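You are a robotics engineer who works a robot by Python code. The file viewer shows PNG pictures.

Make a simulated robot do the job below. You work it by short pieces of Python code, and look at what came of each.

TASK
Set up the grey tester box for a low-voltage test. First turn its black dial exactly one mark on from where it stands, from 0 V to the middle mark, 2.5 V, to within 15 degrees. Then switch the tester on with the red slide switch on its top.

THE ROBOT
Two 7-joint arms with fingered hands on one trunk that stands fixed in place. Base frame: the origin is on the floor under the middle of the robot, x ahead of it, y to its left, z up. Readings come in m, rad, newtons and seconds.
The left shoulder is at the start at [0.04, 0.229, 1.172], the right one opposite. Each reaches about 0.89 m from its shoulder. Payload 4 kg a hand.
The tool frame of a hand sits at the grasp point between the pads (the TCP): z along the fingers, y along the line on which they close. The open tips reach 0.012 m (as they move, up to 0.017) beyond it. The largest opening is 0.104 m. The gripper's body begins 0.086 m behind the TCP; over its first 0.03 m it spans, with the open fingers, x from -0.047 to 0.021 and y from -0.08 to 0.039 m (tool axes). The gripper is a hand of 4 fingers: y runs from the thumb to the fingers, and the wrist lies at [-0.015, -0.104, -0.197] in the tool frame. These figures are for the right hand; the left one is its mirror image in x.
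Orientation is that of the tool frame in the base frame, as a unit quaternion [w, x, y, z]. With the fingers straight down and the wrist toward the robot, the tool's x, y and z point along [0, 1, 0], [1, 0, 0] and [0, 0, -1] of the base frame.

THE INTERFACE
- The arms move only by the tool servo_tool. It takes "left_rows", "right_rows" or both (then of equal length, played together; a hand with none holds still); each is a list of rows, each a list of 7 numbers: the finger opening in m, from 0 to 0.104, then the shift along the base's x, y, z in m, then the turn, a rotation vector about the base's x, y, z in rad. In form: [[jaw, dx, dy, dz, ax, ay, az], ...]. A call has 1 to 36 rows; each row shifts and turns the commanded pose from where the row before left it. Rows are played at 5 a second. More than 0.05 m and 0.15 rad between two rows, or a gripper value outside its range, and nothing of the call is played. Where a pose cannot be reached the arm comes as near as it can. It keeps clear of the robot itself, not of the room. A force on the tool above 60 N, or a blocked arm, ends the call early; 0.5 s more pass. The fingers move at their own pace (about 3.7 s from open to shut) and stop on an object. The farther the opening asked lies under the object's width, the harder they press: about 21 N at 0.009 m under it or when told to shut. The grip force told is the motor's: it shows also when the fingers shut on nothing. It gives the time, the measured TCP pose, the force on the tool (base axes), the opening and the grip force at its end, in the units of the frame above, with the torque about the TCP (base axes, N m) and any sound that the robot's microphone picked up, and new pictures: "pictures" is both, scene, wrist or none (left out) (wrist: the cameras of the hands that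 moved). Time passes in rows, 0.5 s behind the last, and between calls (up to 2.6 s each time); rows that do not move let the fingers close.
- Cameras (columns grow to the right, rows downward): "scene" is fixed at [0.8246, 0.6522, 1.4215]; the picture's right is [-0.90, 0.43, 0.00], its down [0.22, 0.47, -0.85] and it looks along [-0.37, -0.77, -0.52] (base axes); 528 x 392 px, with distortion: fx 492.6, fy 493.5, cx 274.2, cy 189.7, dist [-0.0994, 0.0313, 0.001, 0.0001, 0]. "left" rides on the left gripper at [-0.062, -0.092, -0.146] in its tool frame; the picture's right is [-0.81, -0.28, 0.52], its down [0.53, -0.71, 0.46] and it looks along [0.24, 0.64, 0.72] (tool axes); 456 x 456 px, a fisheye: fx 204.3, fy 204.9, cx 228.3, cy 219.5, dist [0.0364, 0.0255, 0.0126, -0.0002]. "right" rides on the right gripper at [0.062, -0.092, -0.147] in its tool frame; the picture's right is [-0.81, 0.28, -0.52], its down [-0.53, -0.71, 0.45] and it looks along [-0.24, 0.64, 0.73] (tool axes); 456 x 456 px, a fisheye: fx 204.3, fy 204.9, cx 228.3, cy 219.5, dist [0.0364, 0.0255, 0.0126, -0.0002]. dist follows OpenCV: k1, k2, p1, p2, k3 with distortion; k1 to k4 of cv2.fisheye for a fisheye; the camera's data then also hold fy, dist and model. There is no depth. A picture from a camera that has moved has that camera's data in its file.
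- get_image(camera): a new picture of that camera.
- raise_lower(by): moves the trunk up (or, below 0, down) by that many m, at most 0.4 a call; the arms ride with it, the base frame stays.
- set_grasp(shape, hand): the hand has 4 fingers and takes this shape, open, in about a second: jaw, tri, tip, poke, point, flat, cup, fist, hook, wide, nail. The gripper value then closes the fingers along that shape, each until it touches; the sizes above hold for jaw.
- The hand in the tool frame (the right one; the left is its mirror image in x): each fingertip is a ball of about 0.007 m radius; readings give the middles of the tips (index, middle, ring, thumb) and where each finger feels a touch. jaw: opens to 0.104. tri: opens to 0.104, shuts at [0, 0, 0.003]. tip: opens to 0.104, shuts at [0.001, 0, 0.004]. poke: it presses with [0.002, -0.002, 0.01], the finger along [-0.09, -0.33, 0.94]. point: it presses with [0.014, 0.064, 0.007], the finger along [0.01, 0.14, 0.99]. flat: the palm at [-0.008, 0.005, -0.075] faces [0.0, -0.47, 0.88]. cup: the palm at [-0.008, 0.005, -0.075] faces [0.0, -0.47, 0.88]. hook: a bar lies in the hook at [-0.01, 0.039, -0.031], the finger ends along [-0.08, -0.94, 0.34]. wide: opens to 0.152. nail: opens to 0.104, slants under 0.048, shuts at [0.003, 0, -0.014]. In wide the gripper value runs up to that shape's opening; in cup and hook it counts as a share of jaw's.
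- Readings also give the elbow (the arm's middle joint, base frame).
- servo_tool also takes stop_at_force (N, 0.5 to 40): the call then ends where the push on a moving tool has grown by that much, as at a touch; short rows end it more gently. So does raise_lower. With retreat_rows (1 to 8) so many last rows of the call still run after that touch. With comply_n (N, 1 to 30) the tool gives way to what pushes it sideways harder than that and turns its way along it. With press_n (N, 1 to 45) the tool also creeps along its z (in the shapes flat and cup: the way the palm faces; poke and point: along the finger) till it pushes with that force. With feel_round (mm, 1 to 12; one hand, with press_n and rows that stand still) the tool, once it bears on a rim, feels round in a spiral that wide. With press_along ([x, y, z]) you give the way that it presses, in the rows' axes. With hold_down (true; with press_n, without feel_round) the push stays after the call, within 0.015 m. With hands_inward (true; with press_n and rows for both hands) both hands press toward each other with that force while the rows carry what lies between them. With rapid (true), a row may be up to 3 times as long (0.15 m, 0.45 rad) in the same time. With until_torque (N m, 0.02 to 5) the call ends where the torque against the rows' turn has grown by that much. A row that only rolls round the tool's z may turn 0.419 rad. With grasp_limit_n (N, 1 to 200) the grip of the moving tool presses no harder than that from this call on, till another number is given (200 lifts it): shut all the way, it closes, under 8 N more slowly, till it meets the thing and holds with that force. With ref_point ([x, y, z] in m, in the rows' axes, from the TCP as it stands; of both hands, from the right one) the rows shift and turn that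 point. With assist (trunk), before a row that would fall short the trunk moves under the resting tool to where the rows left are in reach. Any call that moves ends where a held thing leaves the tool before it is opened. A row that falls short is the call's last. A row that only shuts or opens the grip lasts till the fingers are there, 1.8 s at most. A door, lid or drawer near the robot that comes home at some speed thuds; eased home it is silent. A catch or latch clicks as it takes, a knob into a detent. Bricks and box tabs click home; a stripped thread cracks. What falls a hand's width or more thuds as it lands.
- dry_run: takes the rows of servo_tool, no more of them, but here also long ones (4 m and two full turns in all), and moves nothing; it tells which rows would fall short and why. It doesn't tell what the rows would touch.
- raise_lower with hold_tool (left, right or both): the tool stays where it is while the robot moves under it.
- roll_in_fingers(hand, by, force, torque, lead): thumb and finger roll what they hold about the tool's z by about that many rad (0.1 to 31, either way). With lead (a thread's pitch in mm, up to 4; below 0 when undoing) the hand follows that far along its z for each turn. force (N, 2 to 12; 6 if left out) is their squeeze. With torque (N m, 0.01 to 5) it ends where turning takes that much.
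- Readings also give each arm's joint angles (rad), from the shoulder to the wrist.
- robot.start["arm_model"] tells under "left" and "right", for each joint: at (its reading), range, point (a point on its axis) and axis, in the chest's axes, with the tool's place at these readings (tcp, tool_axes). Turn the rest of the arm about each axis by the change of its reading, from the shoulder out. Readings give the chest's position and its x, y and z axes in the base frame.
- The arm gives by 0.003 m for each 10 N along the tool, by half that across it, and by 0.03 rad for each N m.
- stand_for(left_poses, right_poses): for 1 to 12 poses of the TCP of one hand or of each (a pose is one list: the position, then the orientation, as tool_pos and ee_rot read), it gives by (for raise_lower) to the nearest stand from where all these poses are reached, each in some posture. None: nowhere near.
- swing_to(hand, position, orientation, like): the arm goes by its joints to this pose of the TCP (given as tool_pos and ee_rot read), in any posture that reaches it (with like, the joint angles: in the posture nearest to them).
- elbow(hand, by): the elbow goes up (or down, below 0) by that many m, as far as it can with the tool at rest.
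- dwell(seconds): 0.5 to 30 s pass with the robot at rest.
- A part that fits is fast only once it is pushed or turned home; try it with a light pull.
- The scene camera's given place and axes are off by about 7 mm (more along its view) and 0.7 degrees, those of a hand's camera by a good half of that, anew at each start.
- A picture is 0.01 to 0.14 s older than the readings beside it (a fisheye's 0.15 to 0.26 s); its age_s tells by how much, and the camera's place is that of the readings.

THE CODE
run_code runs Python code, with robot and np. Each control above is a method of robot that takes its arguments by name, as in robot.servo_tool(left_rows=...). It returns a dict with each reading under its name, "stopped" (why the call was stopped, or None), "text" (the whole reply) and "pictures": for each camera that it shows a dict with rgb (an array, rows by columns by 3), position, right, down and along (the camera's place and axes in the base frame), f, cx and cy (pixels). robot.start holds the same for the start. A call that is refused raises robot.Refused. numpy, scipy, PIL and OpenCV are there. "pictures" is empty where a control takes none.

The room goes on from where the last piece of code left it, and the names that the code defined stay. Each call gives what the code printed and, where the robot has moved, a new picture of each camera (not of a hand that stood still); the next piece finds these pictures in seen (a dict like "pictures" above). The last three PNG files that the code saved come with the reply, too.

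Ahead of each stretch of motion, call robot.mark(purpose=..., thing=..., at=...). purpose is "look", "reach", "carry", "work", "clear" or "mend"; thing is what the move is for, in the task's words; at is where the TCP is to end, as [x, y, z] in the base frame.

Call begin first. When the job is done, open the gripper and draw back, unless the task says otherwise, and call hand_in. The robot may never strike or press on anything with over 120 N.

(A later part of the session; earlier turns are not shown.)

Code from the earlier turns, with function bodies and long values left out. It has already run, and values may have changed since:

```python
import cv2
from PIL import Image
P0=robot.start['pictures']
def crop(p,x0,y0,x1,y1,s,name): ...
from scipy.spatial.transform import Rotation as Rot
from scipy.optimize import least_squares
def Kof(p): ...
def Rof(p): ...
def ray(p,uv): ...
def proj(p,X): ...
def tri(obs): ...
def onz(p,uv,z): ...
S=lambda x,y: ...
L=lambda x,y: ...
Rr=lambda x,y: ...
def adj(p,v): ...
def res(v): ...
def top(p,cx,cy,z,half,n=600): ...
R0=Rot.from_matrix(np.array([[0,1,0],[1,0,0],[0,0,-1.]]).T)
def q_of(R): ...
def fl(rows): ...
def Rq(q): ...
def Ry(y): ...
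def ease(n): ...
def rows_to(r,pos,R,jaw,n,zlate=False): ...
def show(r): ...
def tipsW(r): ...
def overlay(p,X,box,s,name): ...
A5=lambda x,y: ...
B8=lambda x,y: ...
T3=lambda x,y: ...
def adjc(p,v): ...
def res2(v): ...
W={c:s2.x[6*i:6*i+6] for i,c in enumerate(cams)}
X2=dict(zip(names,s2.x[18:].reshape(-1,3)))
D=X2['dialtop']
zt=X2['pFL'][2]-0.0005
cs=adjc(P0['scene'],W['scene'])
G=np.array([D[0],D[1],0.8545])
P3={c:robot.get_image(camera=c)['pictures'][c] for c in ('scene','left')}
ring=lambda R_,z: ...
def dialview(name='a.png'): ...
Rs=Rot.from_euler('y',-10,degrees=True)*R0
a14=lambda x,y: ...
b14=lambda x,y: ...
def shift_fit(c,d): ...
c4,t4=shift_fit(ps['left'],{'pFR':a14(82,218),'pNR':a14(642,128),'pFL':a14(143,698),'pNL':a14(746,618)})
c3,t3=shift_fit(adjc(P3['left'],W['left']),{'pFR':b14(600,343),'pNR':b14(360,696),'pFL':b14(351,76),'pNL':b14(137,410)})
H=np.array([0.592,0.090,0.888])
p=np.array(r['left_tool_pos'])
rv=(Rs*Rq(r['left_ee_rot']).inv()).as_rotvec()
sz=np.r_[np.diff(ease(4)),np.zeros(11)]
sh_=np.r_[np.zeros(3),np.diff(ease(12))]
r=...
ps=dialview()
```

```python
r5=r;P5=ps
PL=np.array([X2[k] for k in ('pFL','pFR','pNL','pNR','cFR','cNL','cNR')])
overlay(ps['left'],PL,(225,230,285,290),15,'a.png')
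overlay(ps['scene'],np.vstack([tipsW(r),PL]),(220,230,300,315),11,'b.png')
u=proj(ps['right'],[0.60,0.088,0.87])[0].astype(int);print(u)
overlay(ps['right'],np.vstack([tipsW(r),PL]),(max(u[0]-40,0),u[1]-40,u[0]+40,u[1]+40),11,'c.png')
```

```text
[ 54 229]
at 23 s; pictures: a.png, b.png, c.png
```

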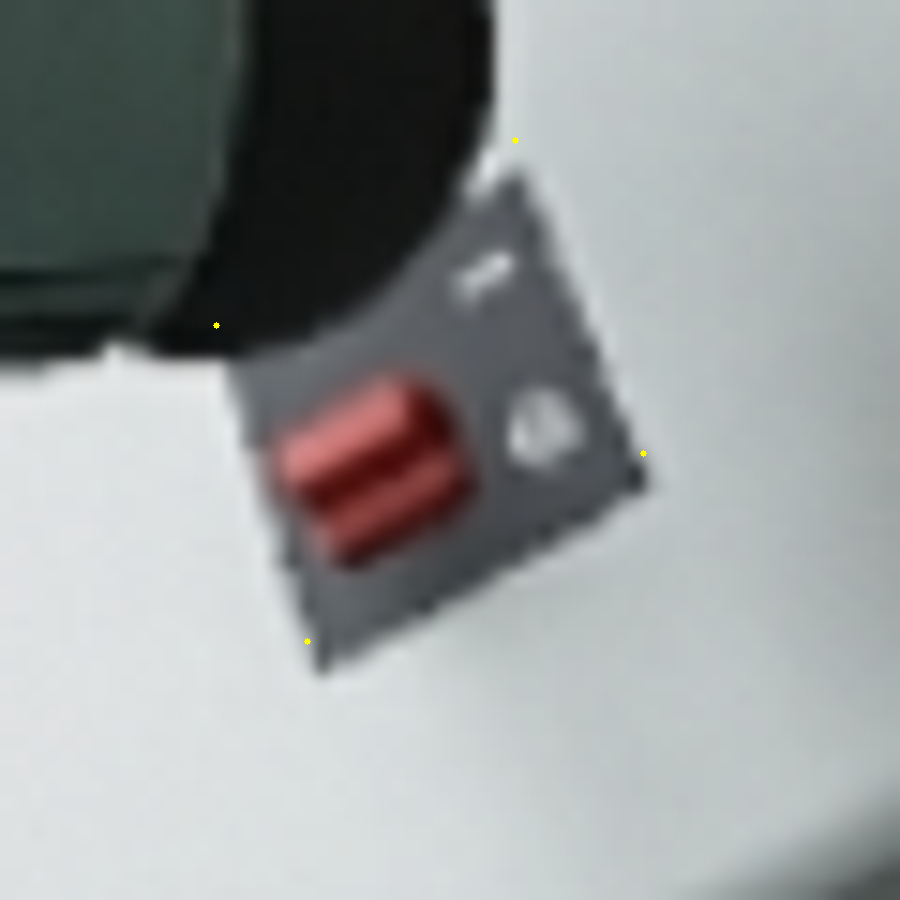

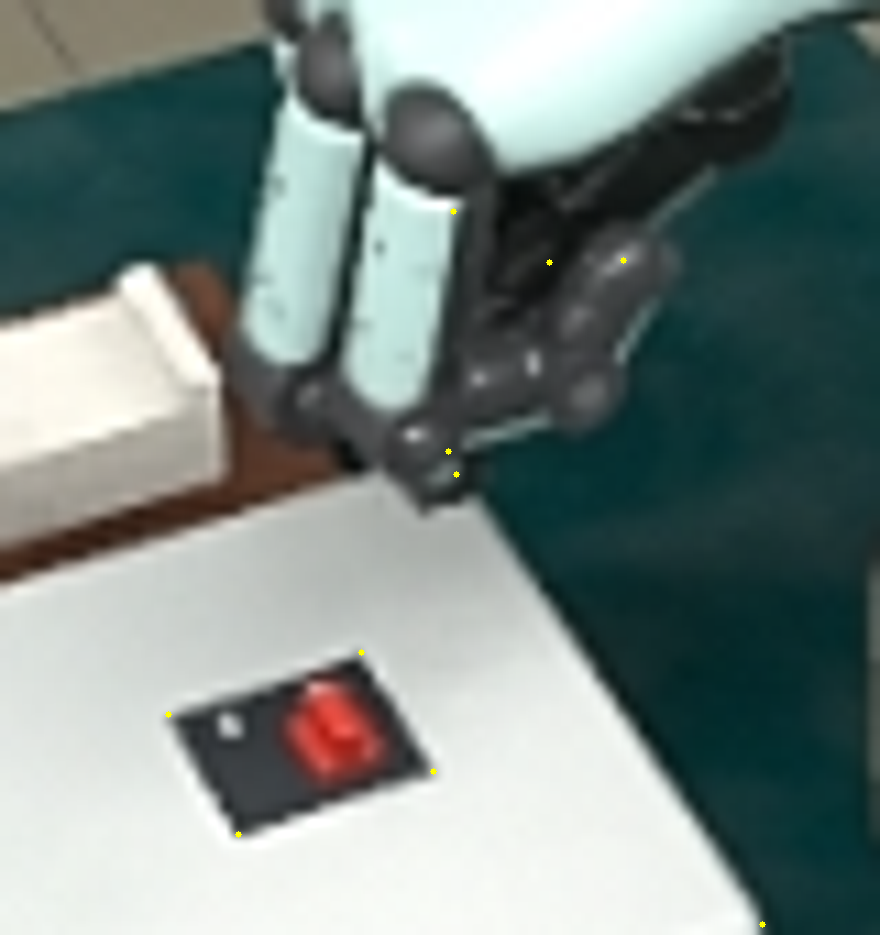

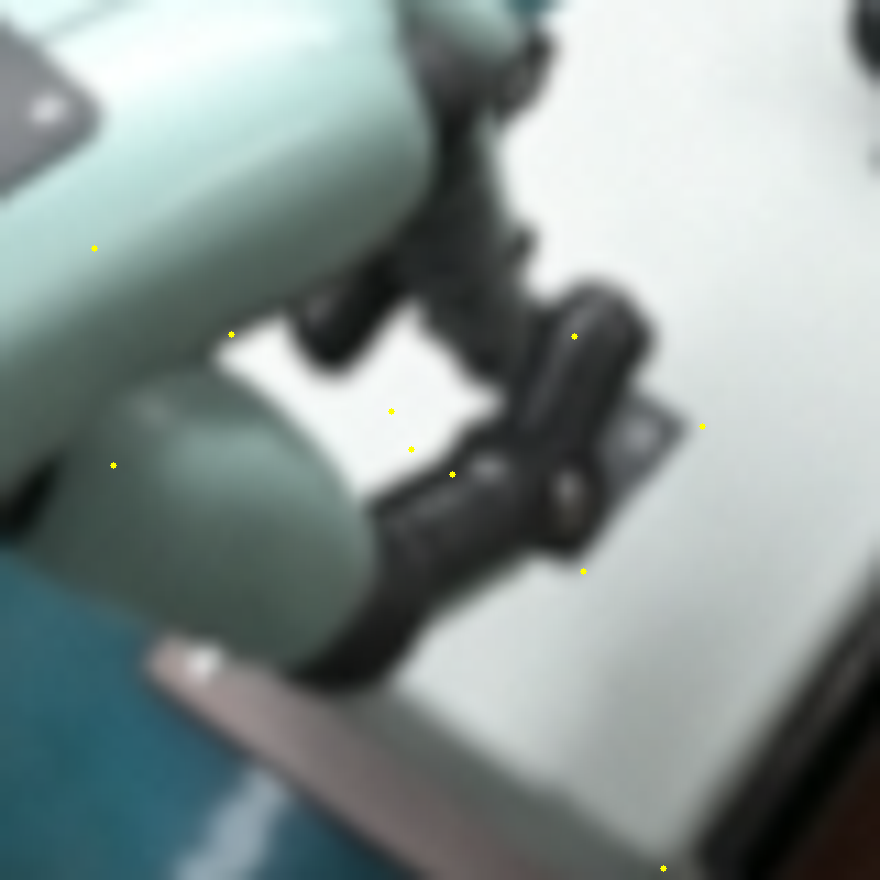

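```python
a15=lambda x,y:(225+x/15-.5,230+y/15-.5)
c5,t5=shift_fit(ps['left'],{'pFR':a15(520,166),'pNR':a15(655,489),'pNL':a15(318,680)});print(t5)
def lab(p,X,labels,box,s,name):
    x0,y0,x1,y1=box
    im=np.array(Image.fromarray(np.asarray(p['rgb']).astype(np.uint8)).crop(box).resize(((x1-x0)*s,(y1-y0)*s),Image.BICUBIC))
    im=(255*(im/255.)**0.7).astype(np.uint8)
    for (u,v),l in zip(proj(p,X),labels):
        q=(int((u+.5-x0)*s),int((v+.5-y0)*s));print(name,l,q)
        cv2.circle(im,q,4,(255,0,255),-1);cv2.putText(im,l,(q[0]+6,q[1]),0,0.7,(255,0,255),2)
    Image.fromarray(im).save(name)
lb=['I','M','R','T','FL','FR','NL','NR']
lab(ps['right'],np.vstack([tipsW(r),PL[:4]]),lb,(0,160,130,290),7,'a.png')
lab(ps['left'],np.vstack([tipsW(r),PL[:4]]),lb,(160,160,290,290),7,'b.png')
```

```text
[ 0.00328498 -0.00016037 -0.00023654]
a.png I (359, 489)
a.png M (245, 415)
a.png R (158, 360)
a.png T (347, 465)
a.png FL (463, 417)
a.png FR (544, 474)
a.png NL (386, 505)
a.png NR (469, 566)
b.png I (519, 671)
b.png M (241, 607)
b.png R (59, 662)
b.png T (425, 486)
b.png FL (556, 642)
b.png FR (695, 555)
b.png NL (598, 789)
b.png NR (755, 701)
at 23 s; pictures: a.png, b.png
```

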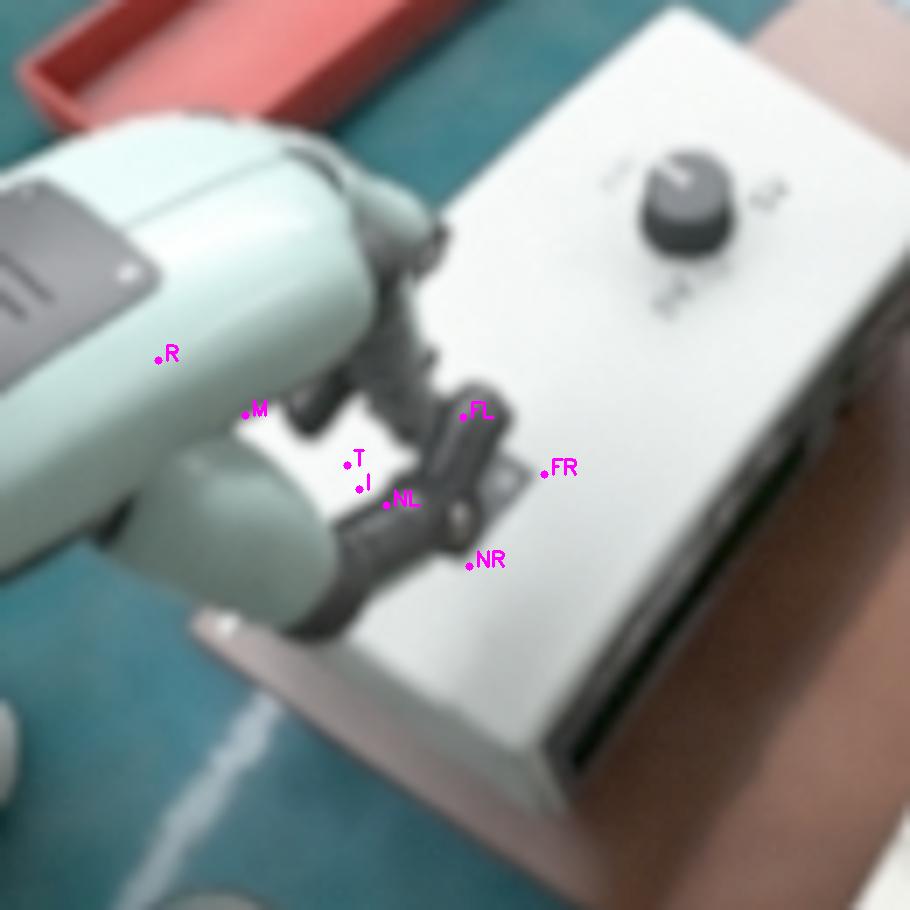

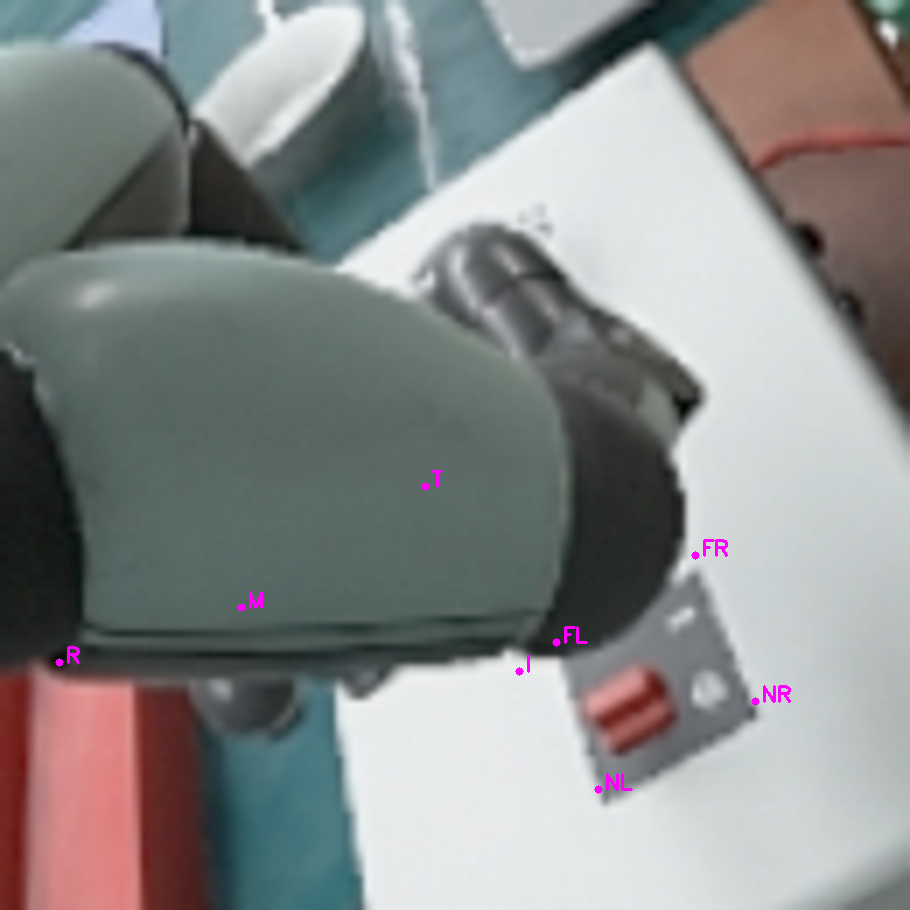

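```python
g=robot.get_image(camera='left');print(g['text'],g['pictures']['left']['age_s'])
print(robot.dry_run(left_rows=[[0.0,0,0,0,0,0,0]])['text'])
ps={c:adjc(robot.get_image(camera=c)['pictures'][c],W[c]) for c in ('scene','left','right')}
lab(ps['right'],np.vstack([tipsW(r),PL[:4]]),lb,(0,160,130,290),7,'a.png')
lab(ps['left'],np.vstack([tipsW(r),PL[:4]]),lb,(160,160,290,290),7,'b.png')
lab(ps['scene'],np.vstack([tipsW(r),PL[:4]]),lb,(220,200,330,310),8,'c.png')
```

```text
taken 0.215
every row is in reach
left fingertips at the last pose, as now bent (base frame): [[0.592, 0.087, 0.886], [0.58, 0.098, 0.93], [0.575, 0.113, 0.94], [0.586, 0.075, 0.925]]
a.png I (359, 489)
a.png M (245, 415)
a.png R (158, 360)
a.png T (347, 465)
a.png FL (463, 417)
a.png FR (544, 474)
a.png NL (386, 505)
a.png NR (469, 566)
b.png I (519, 671)
b.png M (241, 607)
b.png R (59, 662)
b.png T (425, 486)
b.png FL (556, 642)
b.png FR (695, 555)
b.png NL (598, 789)
b.png NR (755, 701)
c.png I (332, 585)
c.png M (399, 430)
c.png R (453, 429)
c.png T (329, 393)
c.png FL (173, 847)
c.png FR (122, 759)
c.png NL (314, 801)
c.png NR (263, 714)
at 23 s; pictures: scene, a.png, b.png, c.png
```

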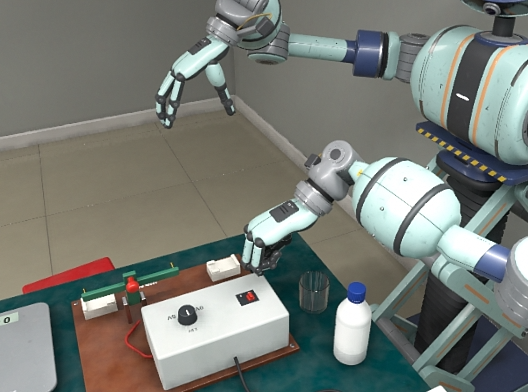

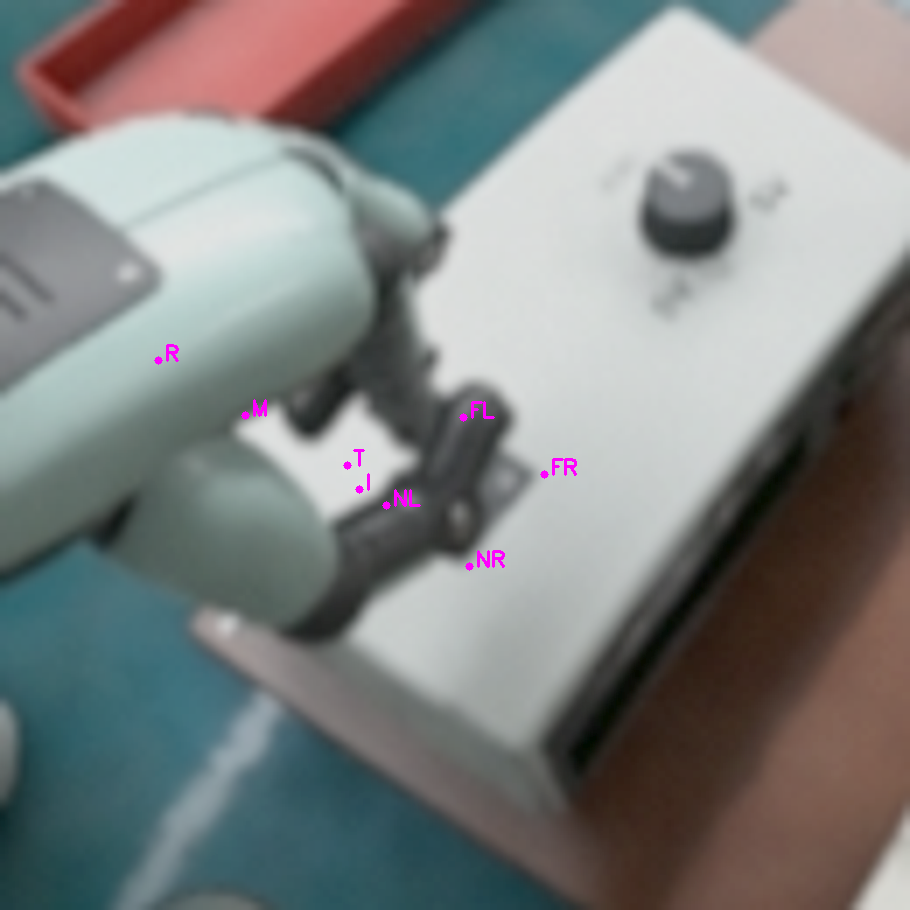

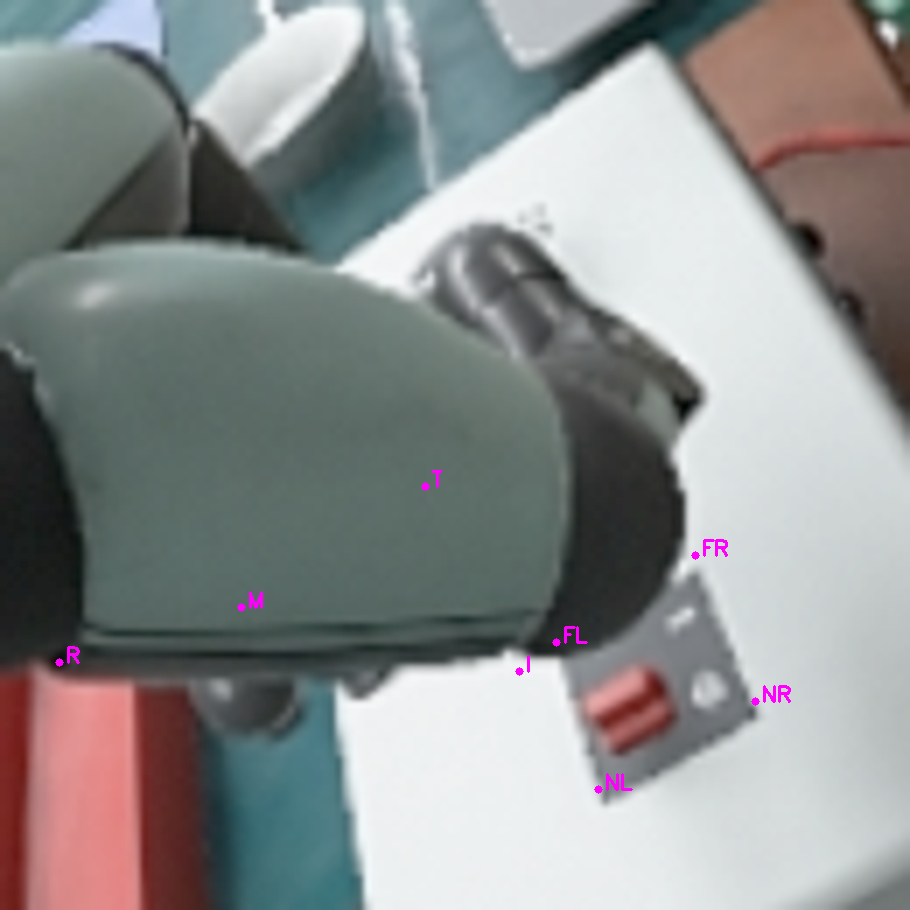

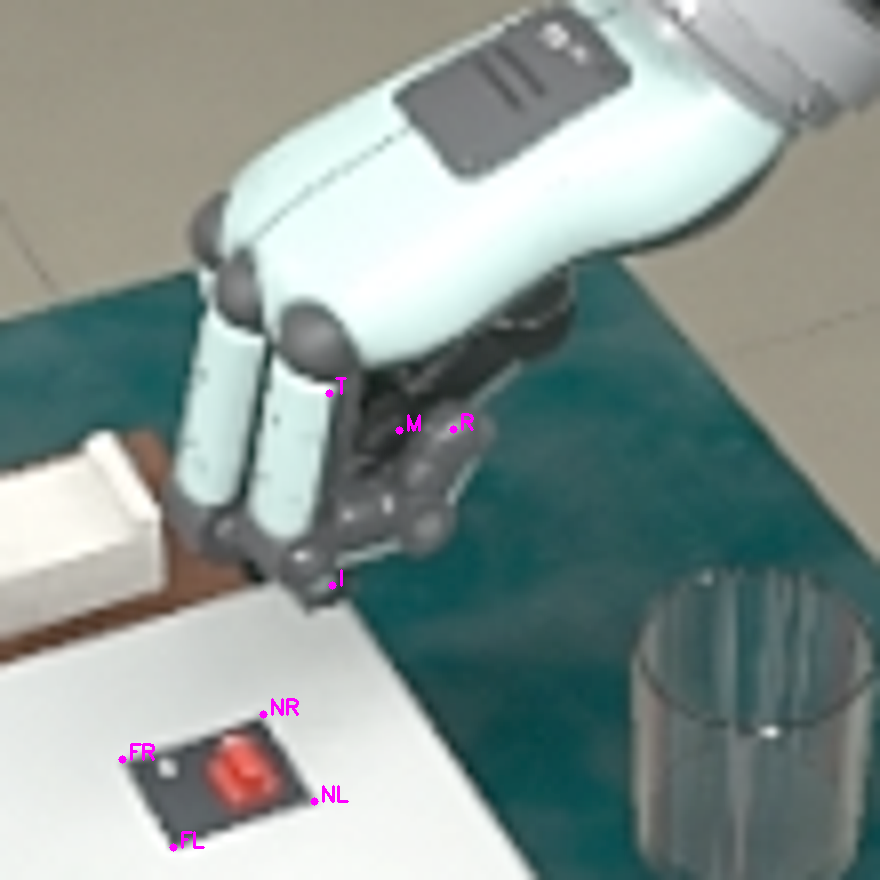

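```python
off=tipsW(r)[0]-np.array(r['left_tool_pos'])
T=np.array([0.596,0.0882,0.8497])-off
robot.mark(purpose="reach",thing="red slide switch",at=T.tolist())
r=robot.servo_tool(left_rows=rows_to(r,T,Rs,0.0,7),stop_at_force=3);show(r)
def swview():
    ps={c:adjc(robot.get_image(camera=c)['pictures'][c],W[c]) for c in ('scene','left','right')}
    X=np.vstack([tipsW(r)[:1],PL[:4]])
    overlay(ps['left'],X,(195,205,285,295),10,'a.png')
    overlay(ps['scene'],X,(220,255,290,325),12,'b.png')
    overlay(ps['right'],X,(30,195,100,265),12,'c.png')
    return ps
ps=swview()
```

```text
t: 25.6
left_tool_pos: [0.5943, 0.0904, 0.8523]
left_ee_rot: [0.06, 0.704, 0.705, 0.063]
left_contact_force: [0.2, 0.3, 0.0]
left_wrist_torque: [0.0, 0.01, 0.01]
left_finger_gap: 0.0
left_grasp_force: 0.1
left_shape: poke
left_fingertips: [[-0.002, -0.0018, 0.0029], [0.0089, -0.0034, -0.0461], [0.0249, -0.0066, -0.0543], [-0.0059, -0.0029, -0.0407]]
left_joint angles: [1.264, 0.599, -1.367, 1.93, 0.539, -1.449, 1.297]
left_elbow: [0.3292, 0.3966, 1.009]
left joints allow a turn about the tool's z of: [3.84, -1.92]
chest position: [0.0162, 0.0003, 1.0927]
rot [  0.2 -10.    0.1]
tips [[0.593, 0.0884, 0.8491], [0.5829, 0.0991, 0.8971], [0.5783, 0.1151, 0.9047], [0.5844, 0.0843, 0.8919]]
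at 26 s; pictures: scene, left, a.png, b.png, c.png
```

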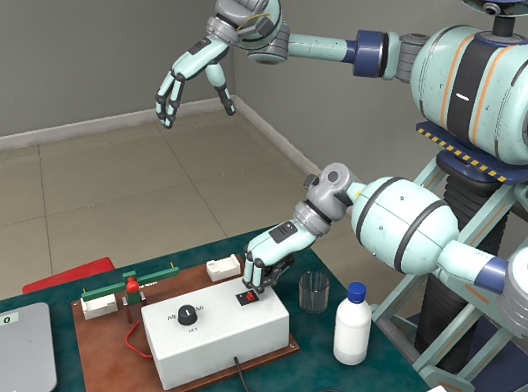

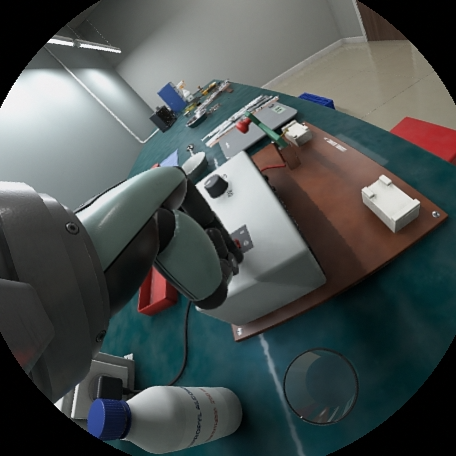

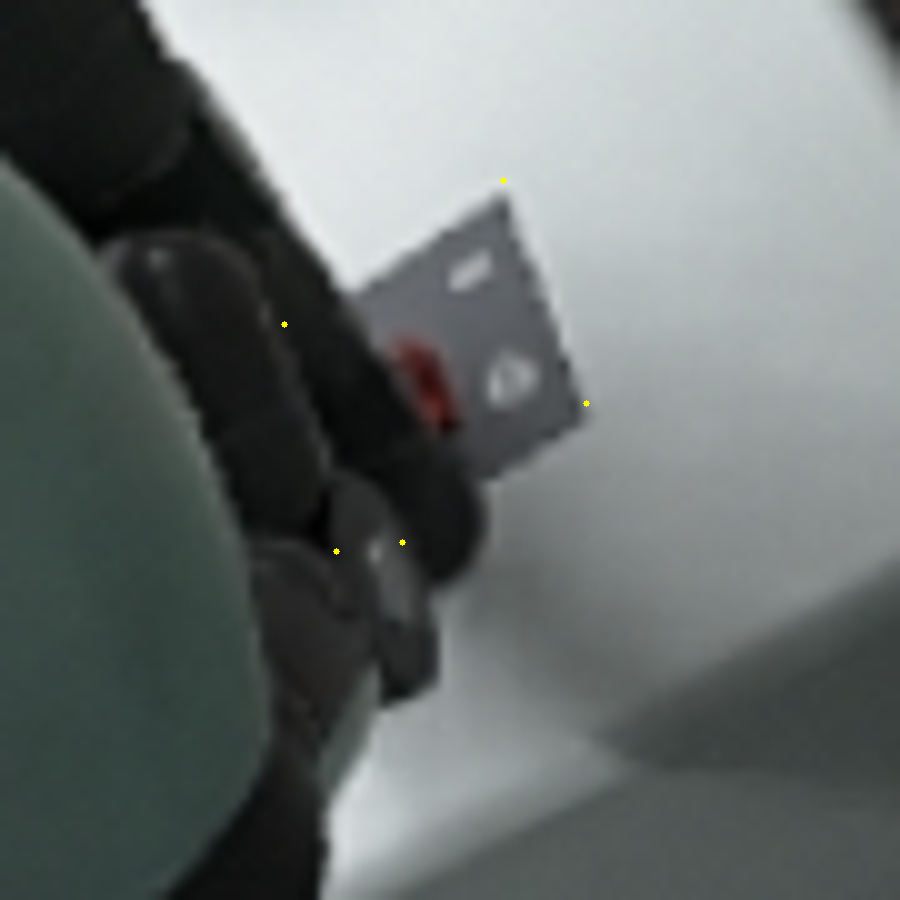

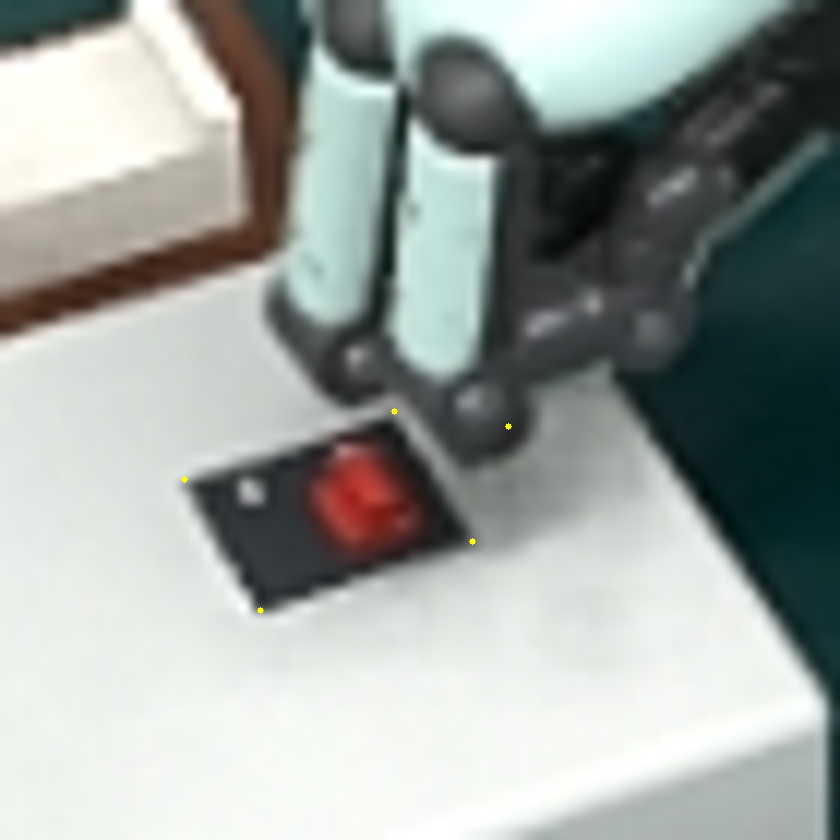

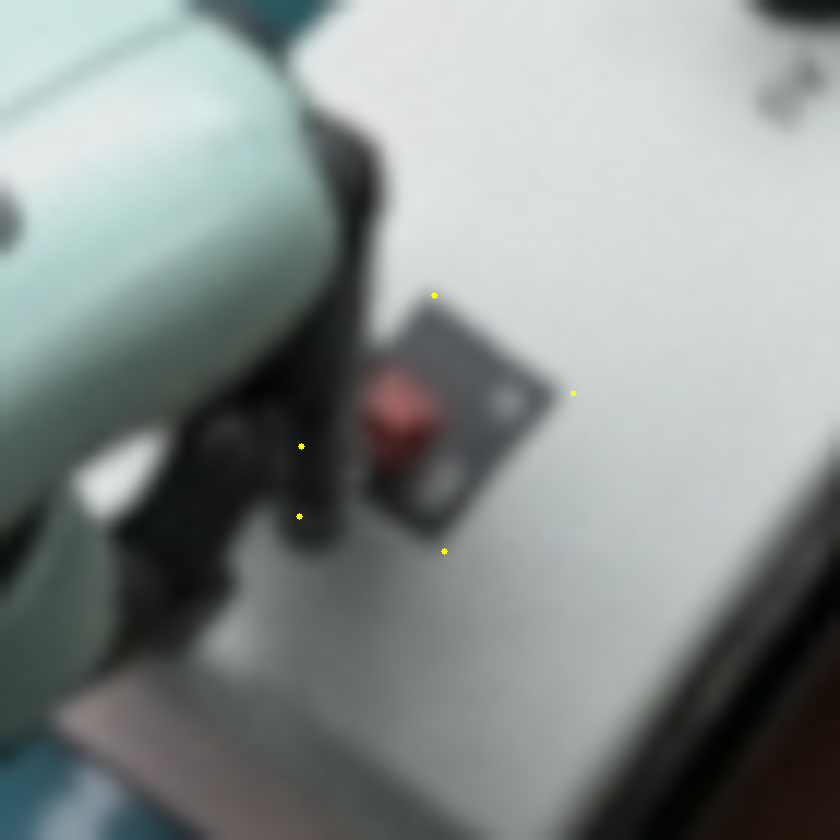

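```python
p=np.array(r['left_tool_pos'])
robot.mark(purpose="work",thing="red slide switch",at=(p+[0.025,0.0015,0]).tolist())
r=robot.servo_tool(left_rows=[[0.0,0.0025,0.0005,0,0,0,0]]*3+[[0.0,0.0015,0,0,0,0,0]]*12,stop_at_force=7);show(r);print(r['stopped'])
ps=swview()
```

```text
t: 29.1
left_tool_pos: [0.6167, 0.0916, 0.8529]
left_ee_rot: [0.059, 0.705, 0.704, 0.063]
left_contact_force: [-4.6, 0.3, 0.4]
left_wrist_torque: [0.0, 0.05, -0.02]
left_finger_gap: 0.0
left_grasp_force: 0.1
left_shape: poke
left_fingertips: [[-0.0023, -0.0036, 0.0023], [0.0089, -0.0034, -0.0461], [0.0249, -0.0066, -0.0543], [-0.0059, -0.0037, -0.0413]]
left_touch: [[-0.0058, 0.0, 0.0094], -, -, -]
left_joint angles: [1.269, 0.574, -1.356, 1.841, 0.553, -1.4, 1.25]
left_elbow: [0.3326, 0.3937, 1.0089]
left joints allow a turn about the tool's z of: [3.142, -2.269]
chest position: [0.0145, 0.0002, 1.0922]
heard: click
rot [ 0.3 -9.9 -0.1]
tips [[0.6135, 0.0893, 0.85], [0.6054, 0.1003, 0.8978], [0.6009, 0.1162, 0.9054], [0.606, 0.0855, 0.8929]]
None
at 29 s; pictures: scene, left, a.png, b.png, c.png
```

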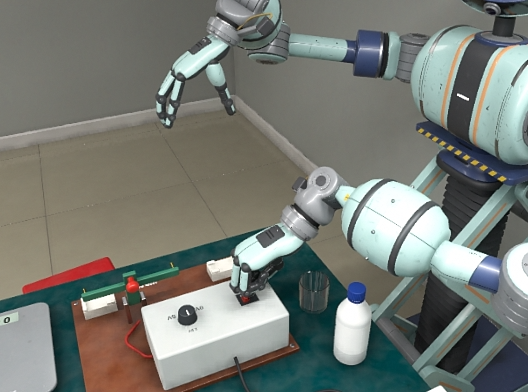

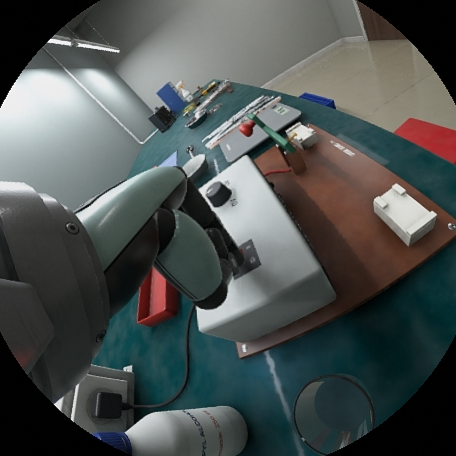

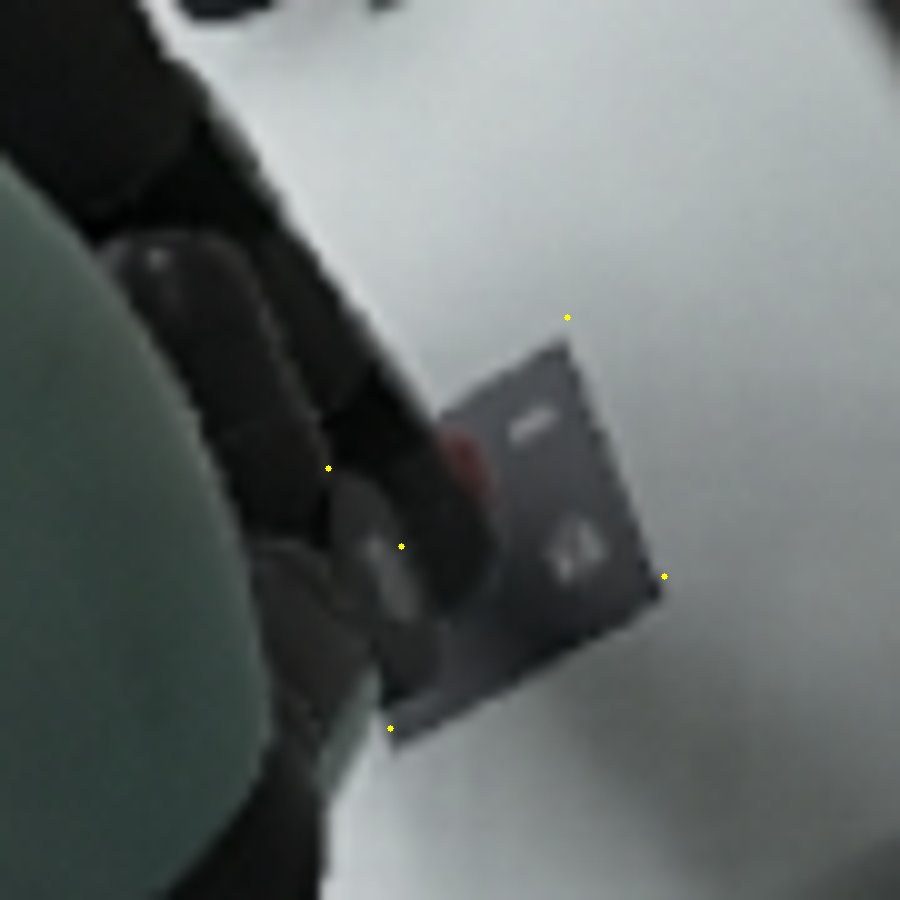

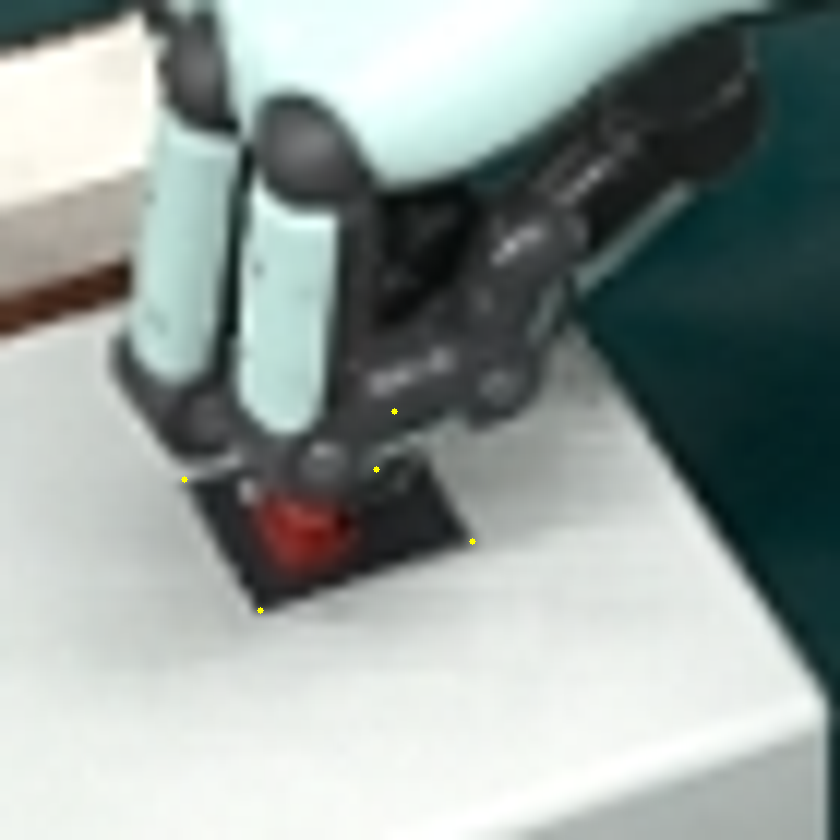

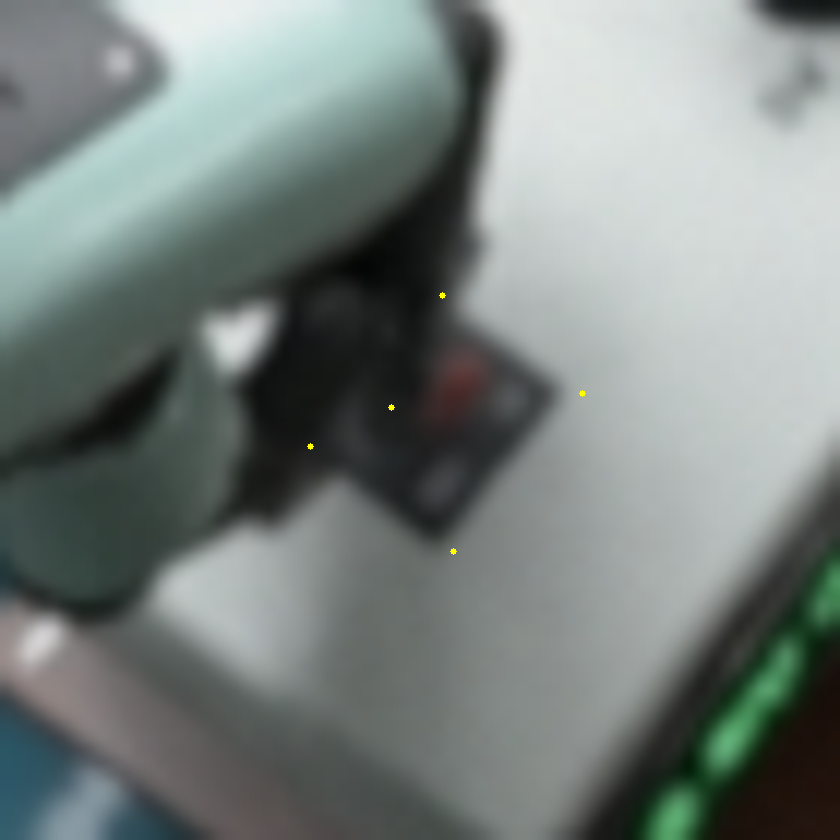

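```python
p=np.array(r['left_tool_pos'])
robot.mark(purpose="clear",thing="red slide switch",at=(p+[-0.04,0.03,0.13]).tolist())
sx=np.diff(ease(9));sz=np.r_[0,0,np.diff(ease(7))]
r=robot.servo_tool(left_rows=fl([[0.0,-0.04*a,0.03*b,0.13*b,0,0,0] for a,b in zip(sx,sz)]));print(r['stopped'],r.get('heard'))
r=robot.set_grasp(shape="jaw",hand="left");show(r)
ps={c:adjc(robot.get_image(camera=c)['pictures'][c],W[c]) for c in ('scene','left','right')}
Image.fromarray(np.vstack([np.hstack([top(c,D[0],D[1],D[2],0.05,450),top(c,D[0],D[1],zt,0.05,450),top(c,0.62,0.086,zt+0.003,0.03,450)]) for c in (cs,ps['scene'])])).save('a.png')
crop(ps['right'],10,150,160,300,6,'b.png')
for c in (cs,ps['scene']):
    im=top(c,D[0],D[1],D[2],0.012,200).astype(float).mean(2);yy,xx=np.mgrid[:200,:200]
    m=(im>150)&(np.hypot(yy-100,xx-100)<90);P=np.c_[100-yy[m],100-xx[m]].astype(float)
    v=np.linalg.svd(P-P.mean(0),full_matrices=False)[2][0];v*=np.sign(v@P.mean(0));print('pointer deg',np.degrees(np.arctan2(v[1],v[0]))%360)
```

```text
None None
t: 32.3
left_tool_pos: [0.5794, 0.1239, 0.9852]
left_ee_rot: [0.06, 0.704, 0.705, 0.063]
left_contact_force: [0.3, -0.6, 0.2]
left_wrist_torque: [0.02, 0.0, 0.01]
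left_finger_gap: 0.0935
left_grasp_force: 0.0
left_shape: jaw
left_fingertips: [[-0.0058, 0.0532, 0.0036], [0.0106, 0.0514, 0.0041], [0.0269, 0.0541, 0.0004], [0.0002, -0.0558, 0.0022]]
left_joint angles: [1.457, 0.677, -1.201, 2.016, 0.813, -1.609, 1.182]
left_elbow: [0.328, 0.4242, 1.0703]
chest position: [0.015, -0.0004, 1.0914]
rot [  0.2 -10.    0.1]
tips [[0.6324, 0.1182, 0.9908], [0.6307, 0.1346, 0.9901], [0.6327, 0.1509, 0.9943], [0.5248, 0.1241, 0.9734]]
pointer deg 212.75186750130354
pointer deg 92.76839863445079
at 33 s; pictures: scene, left, a.png, b.png
```

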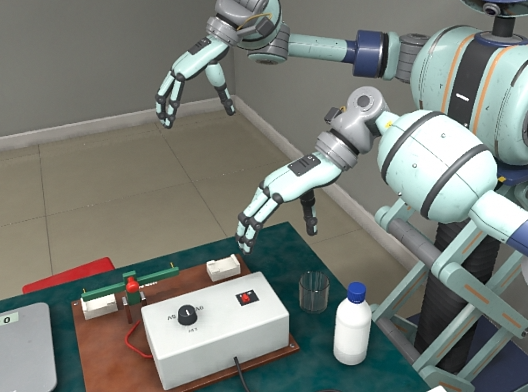

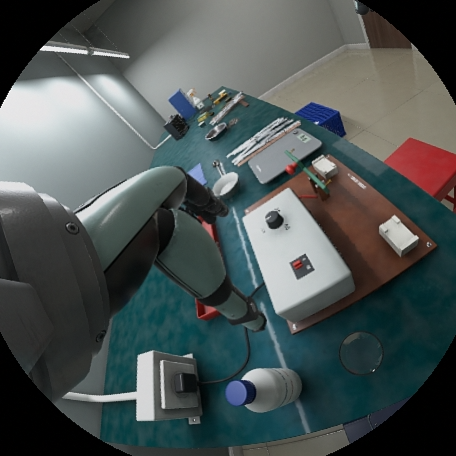

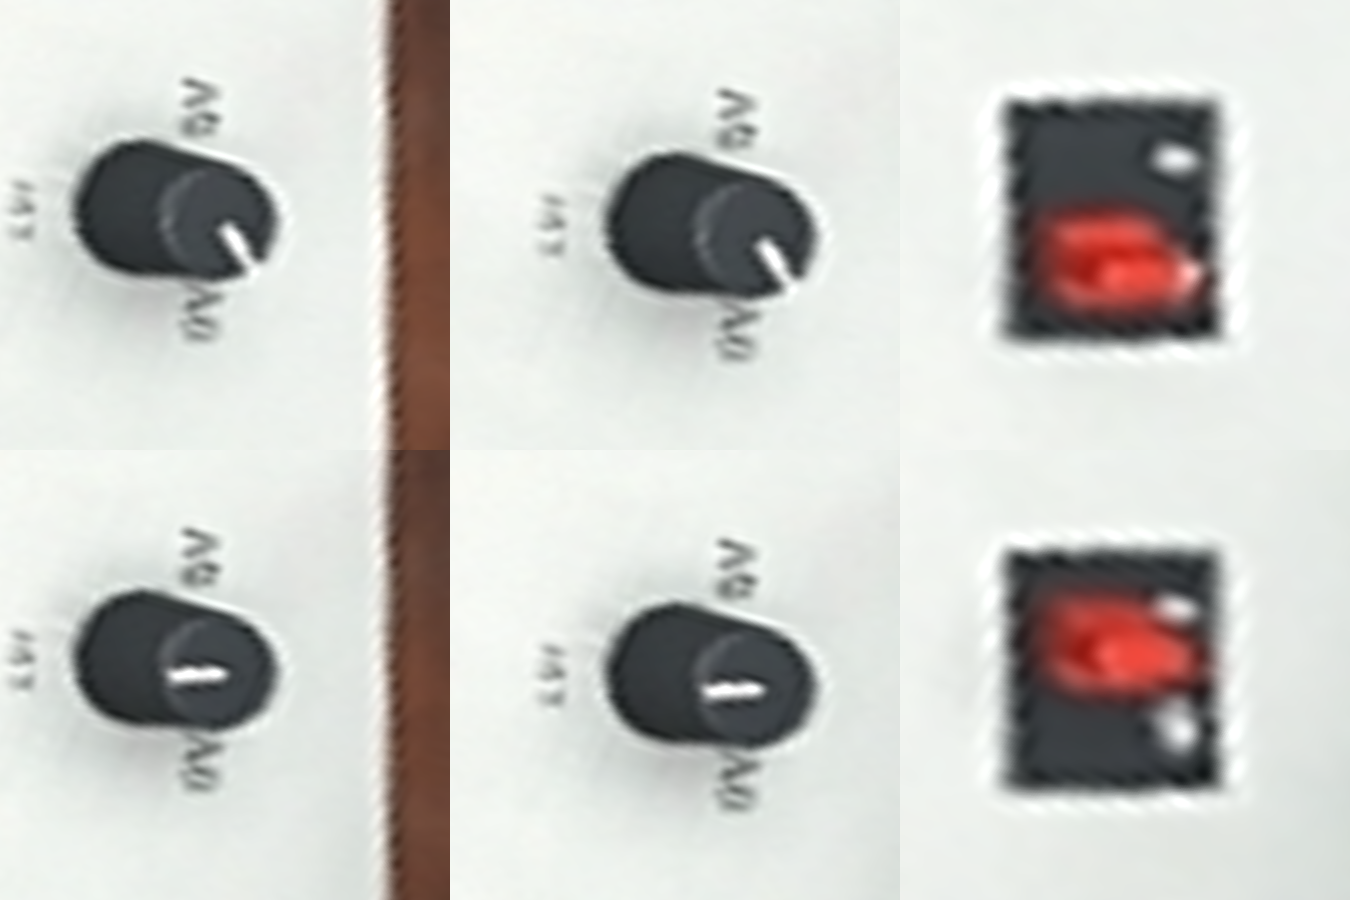

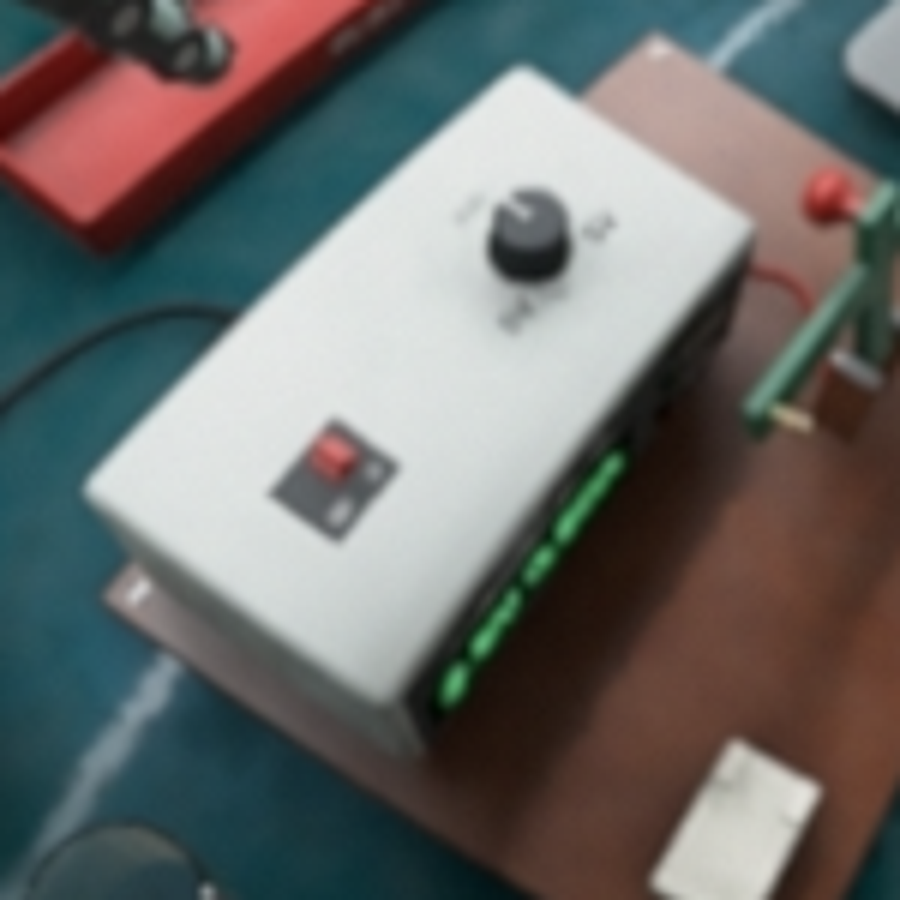

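Request:
hand_in()

```text
Handed in.
```

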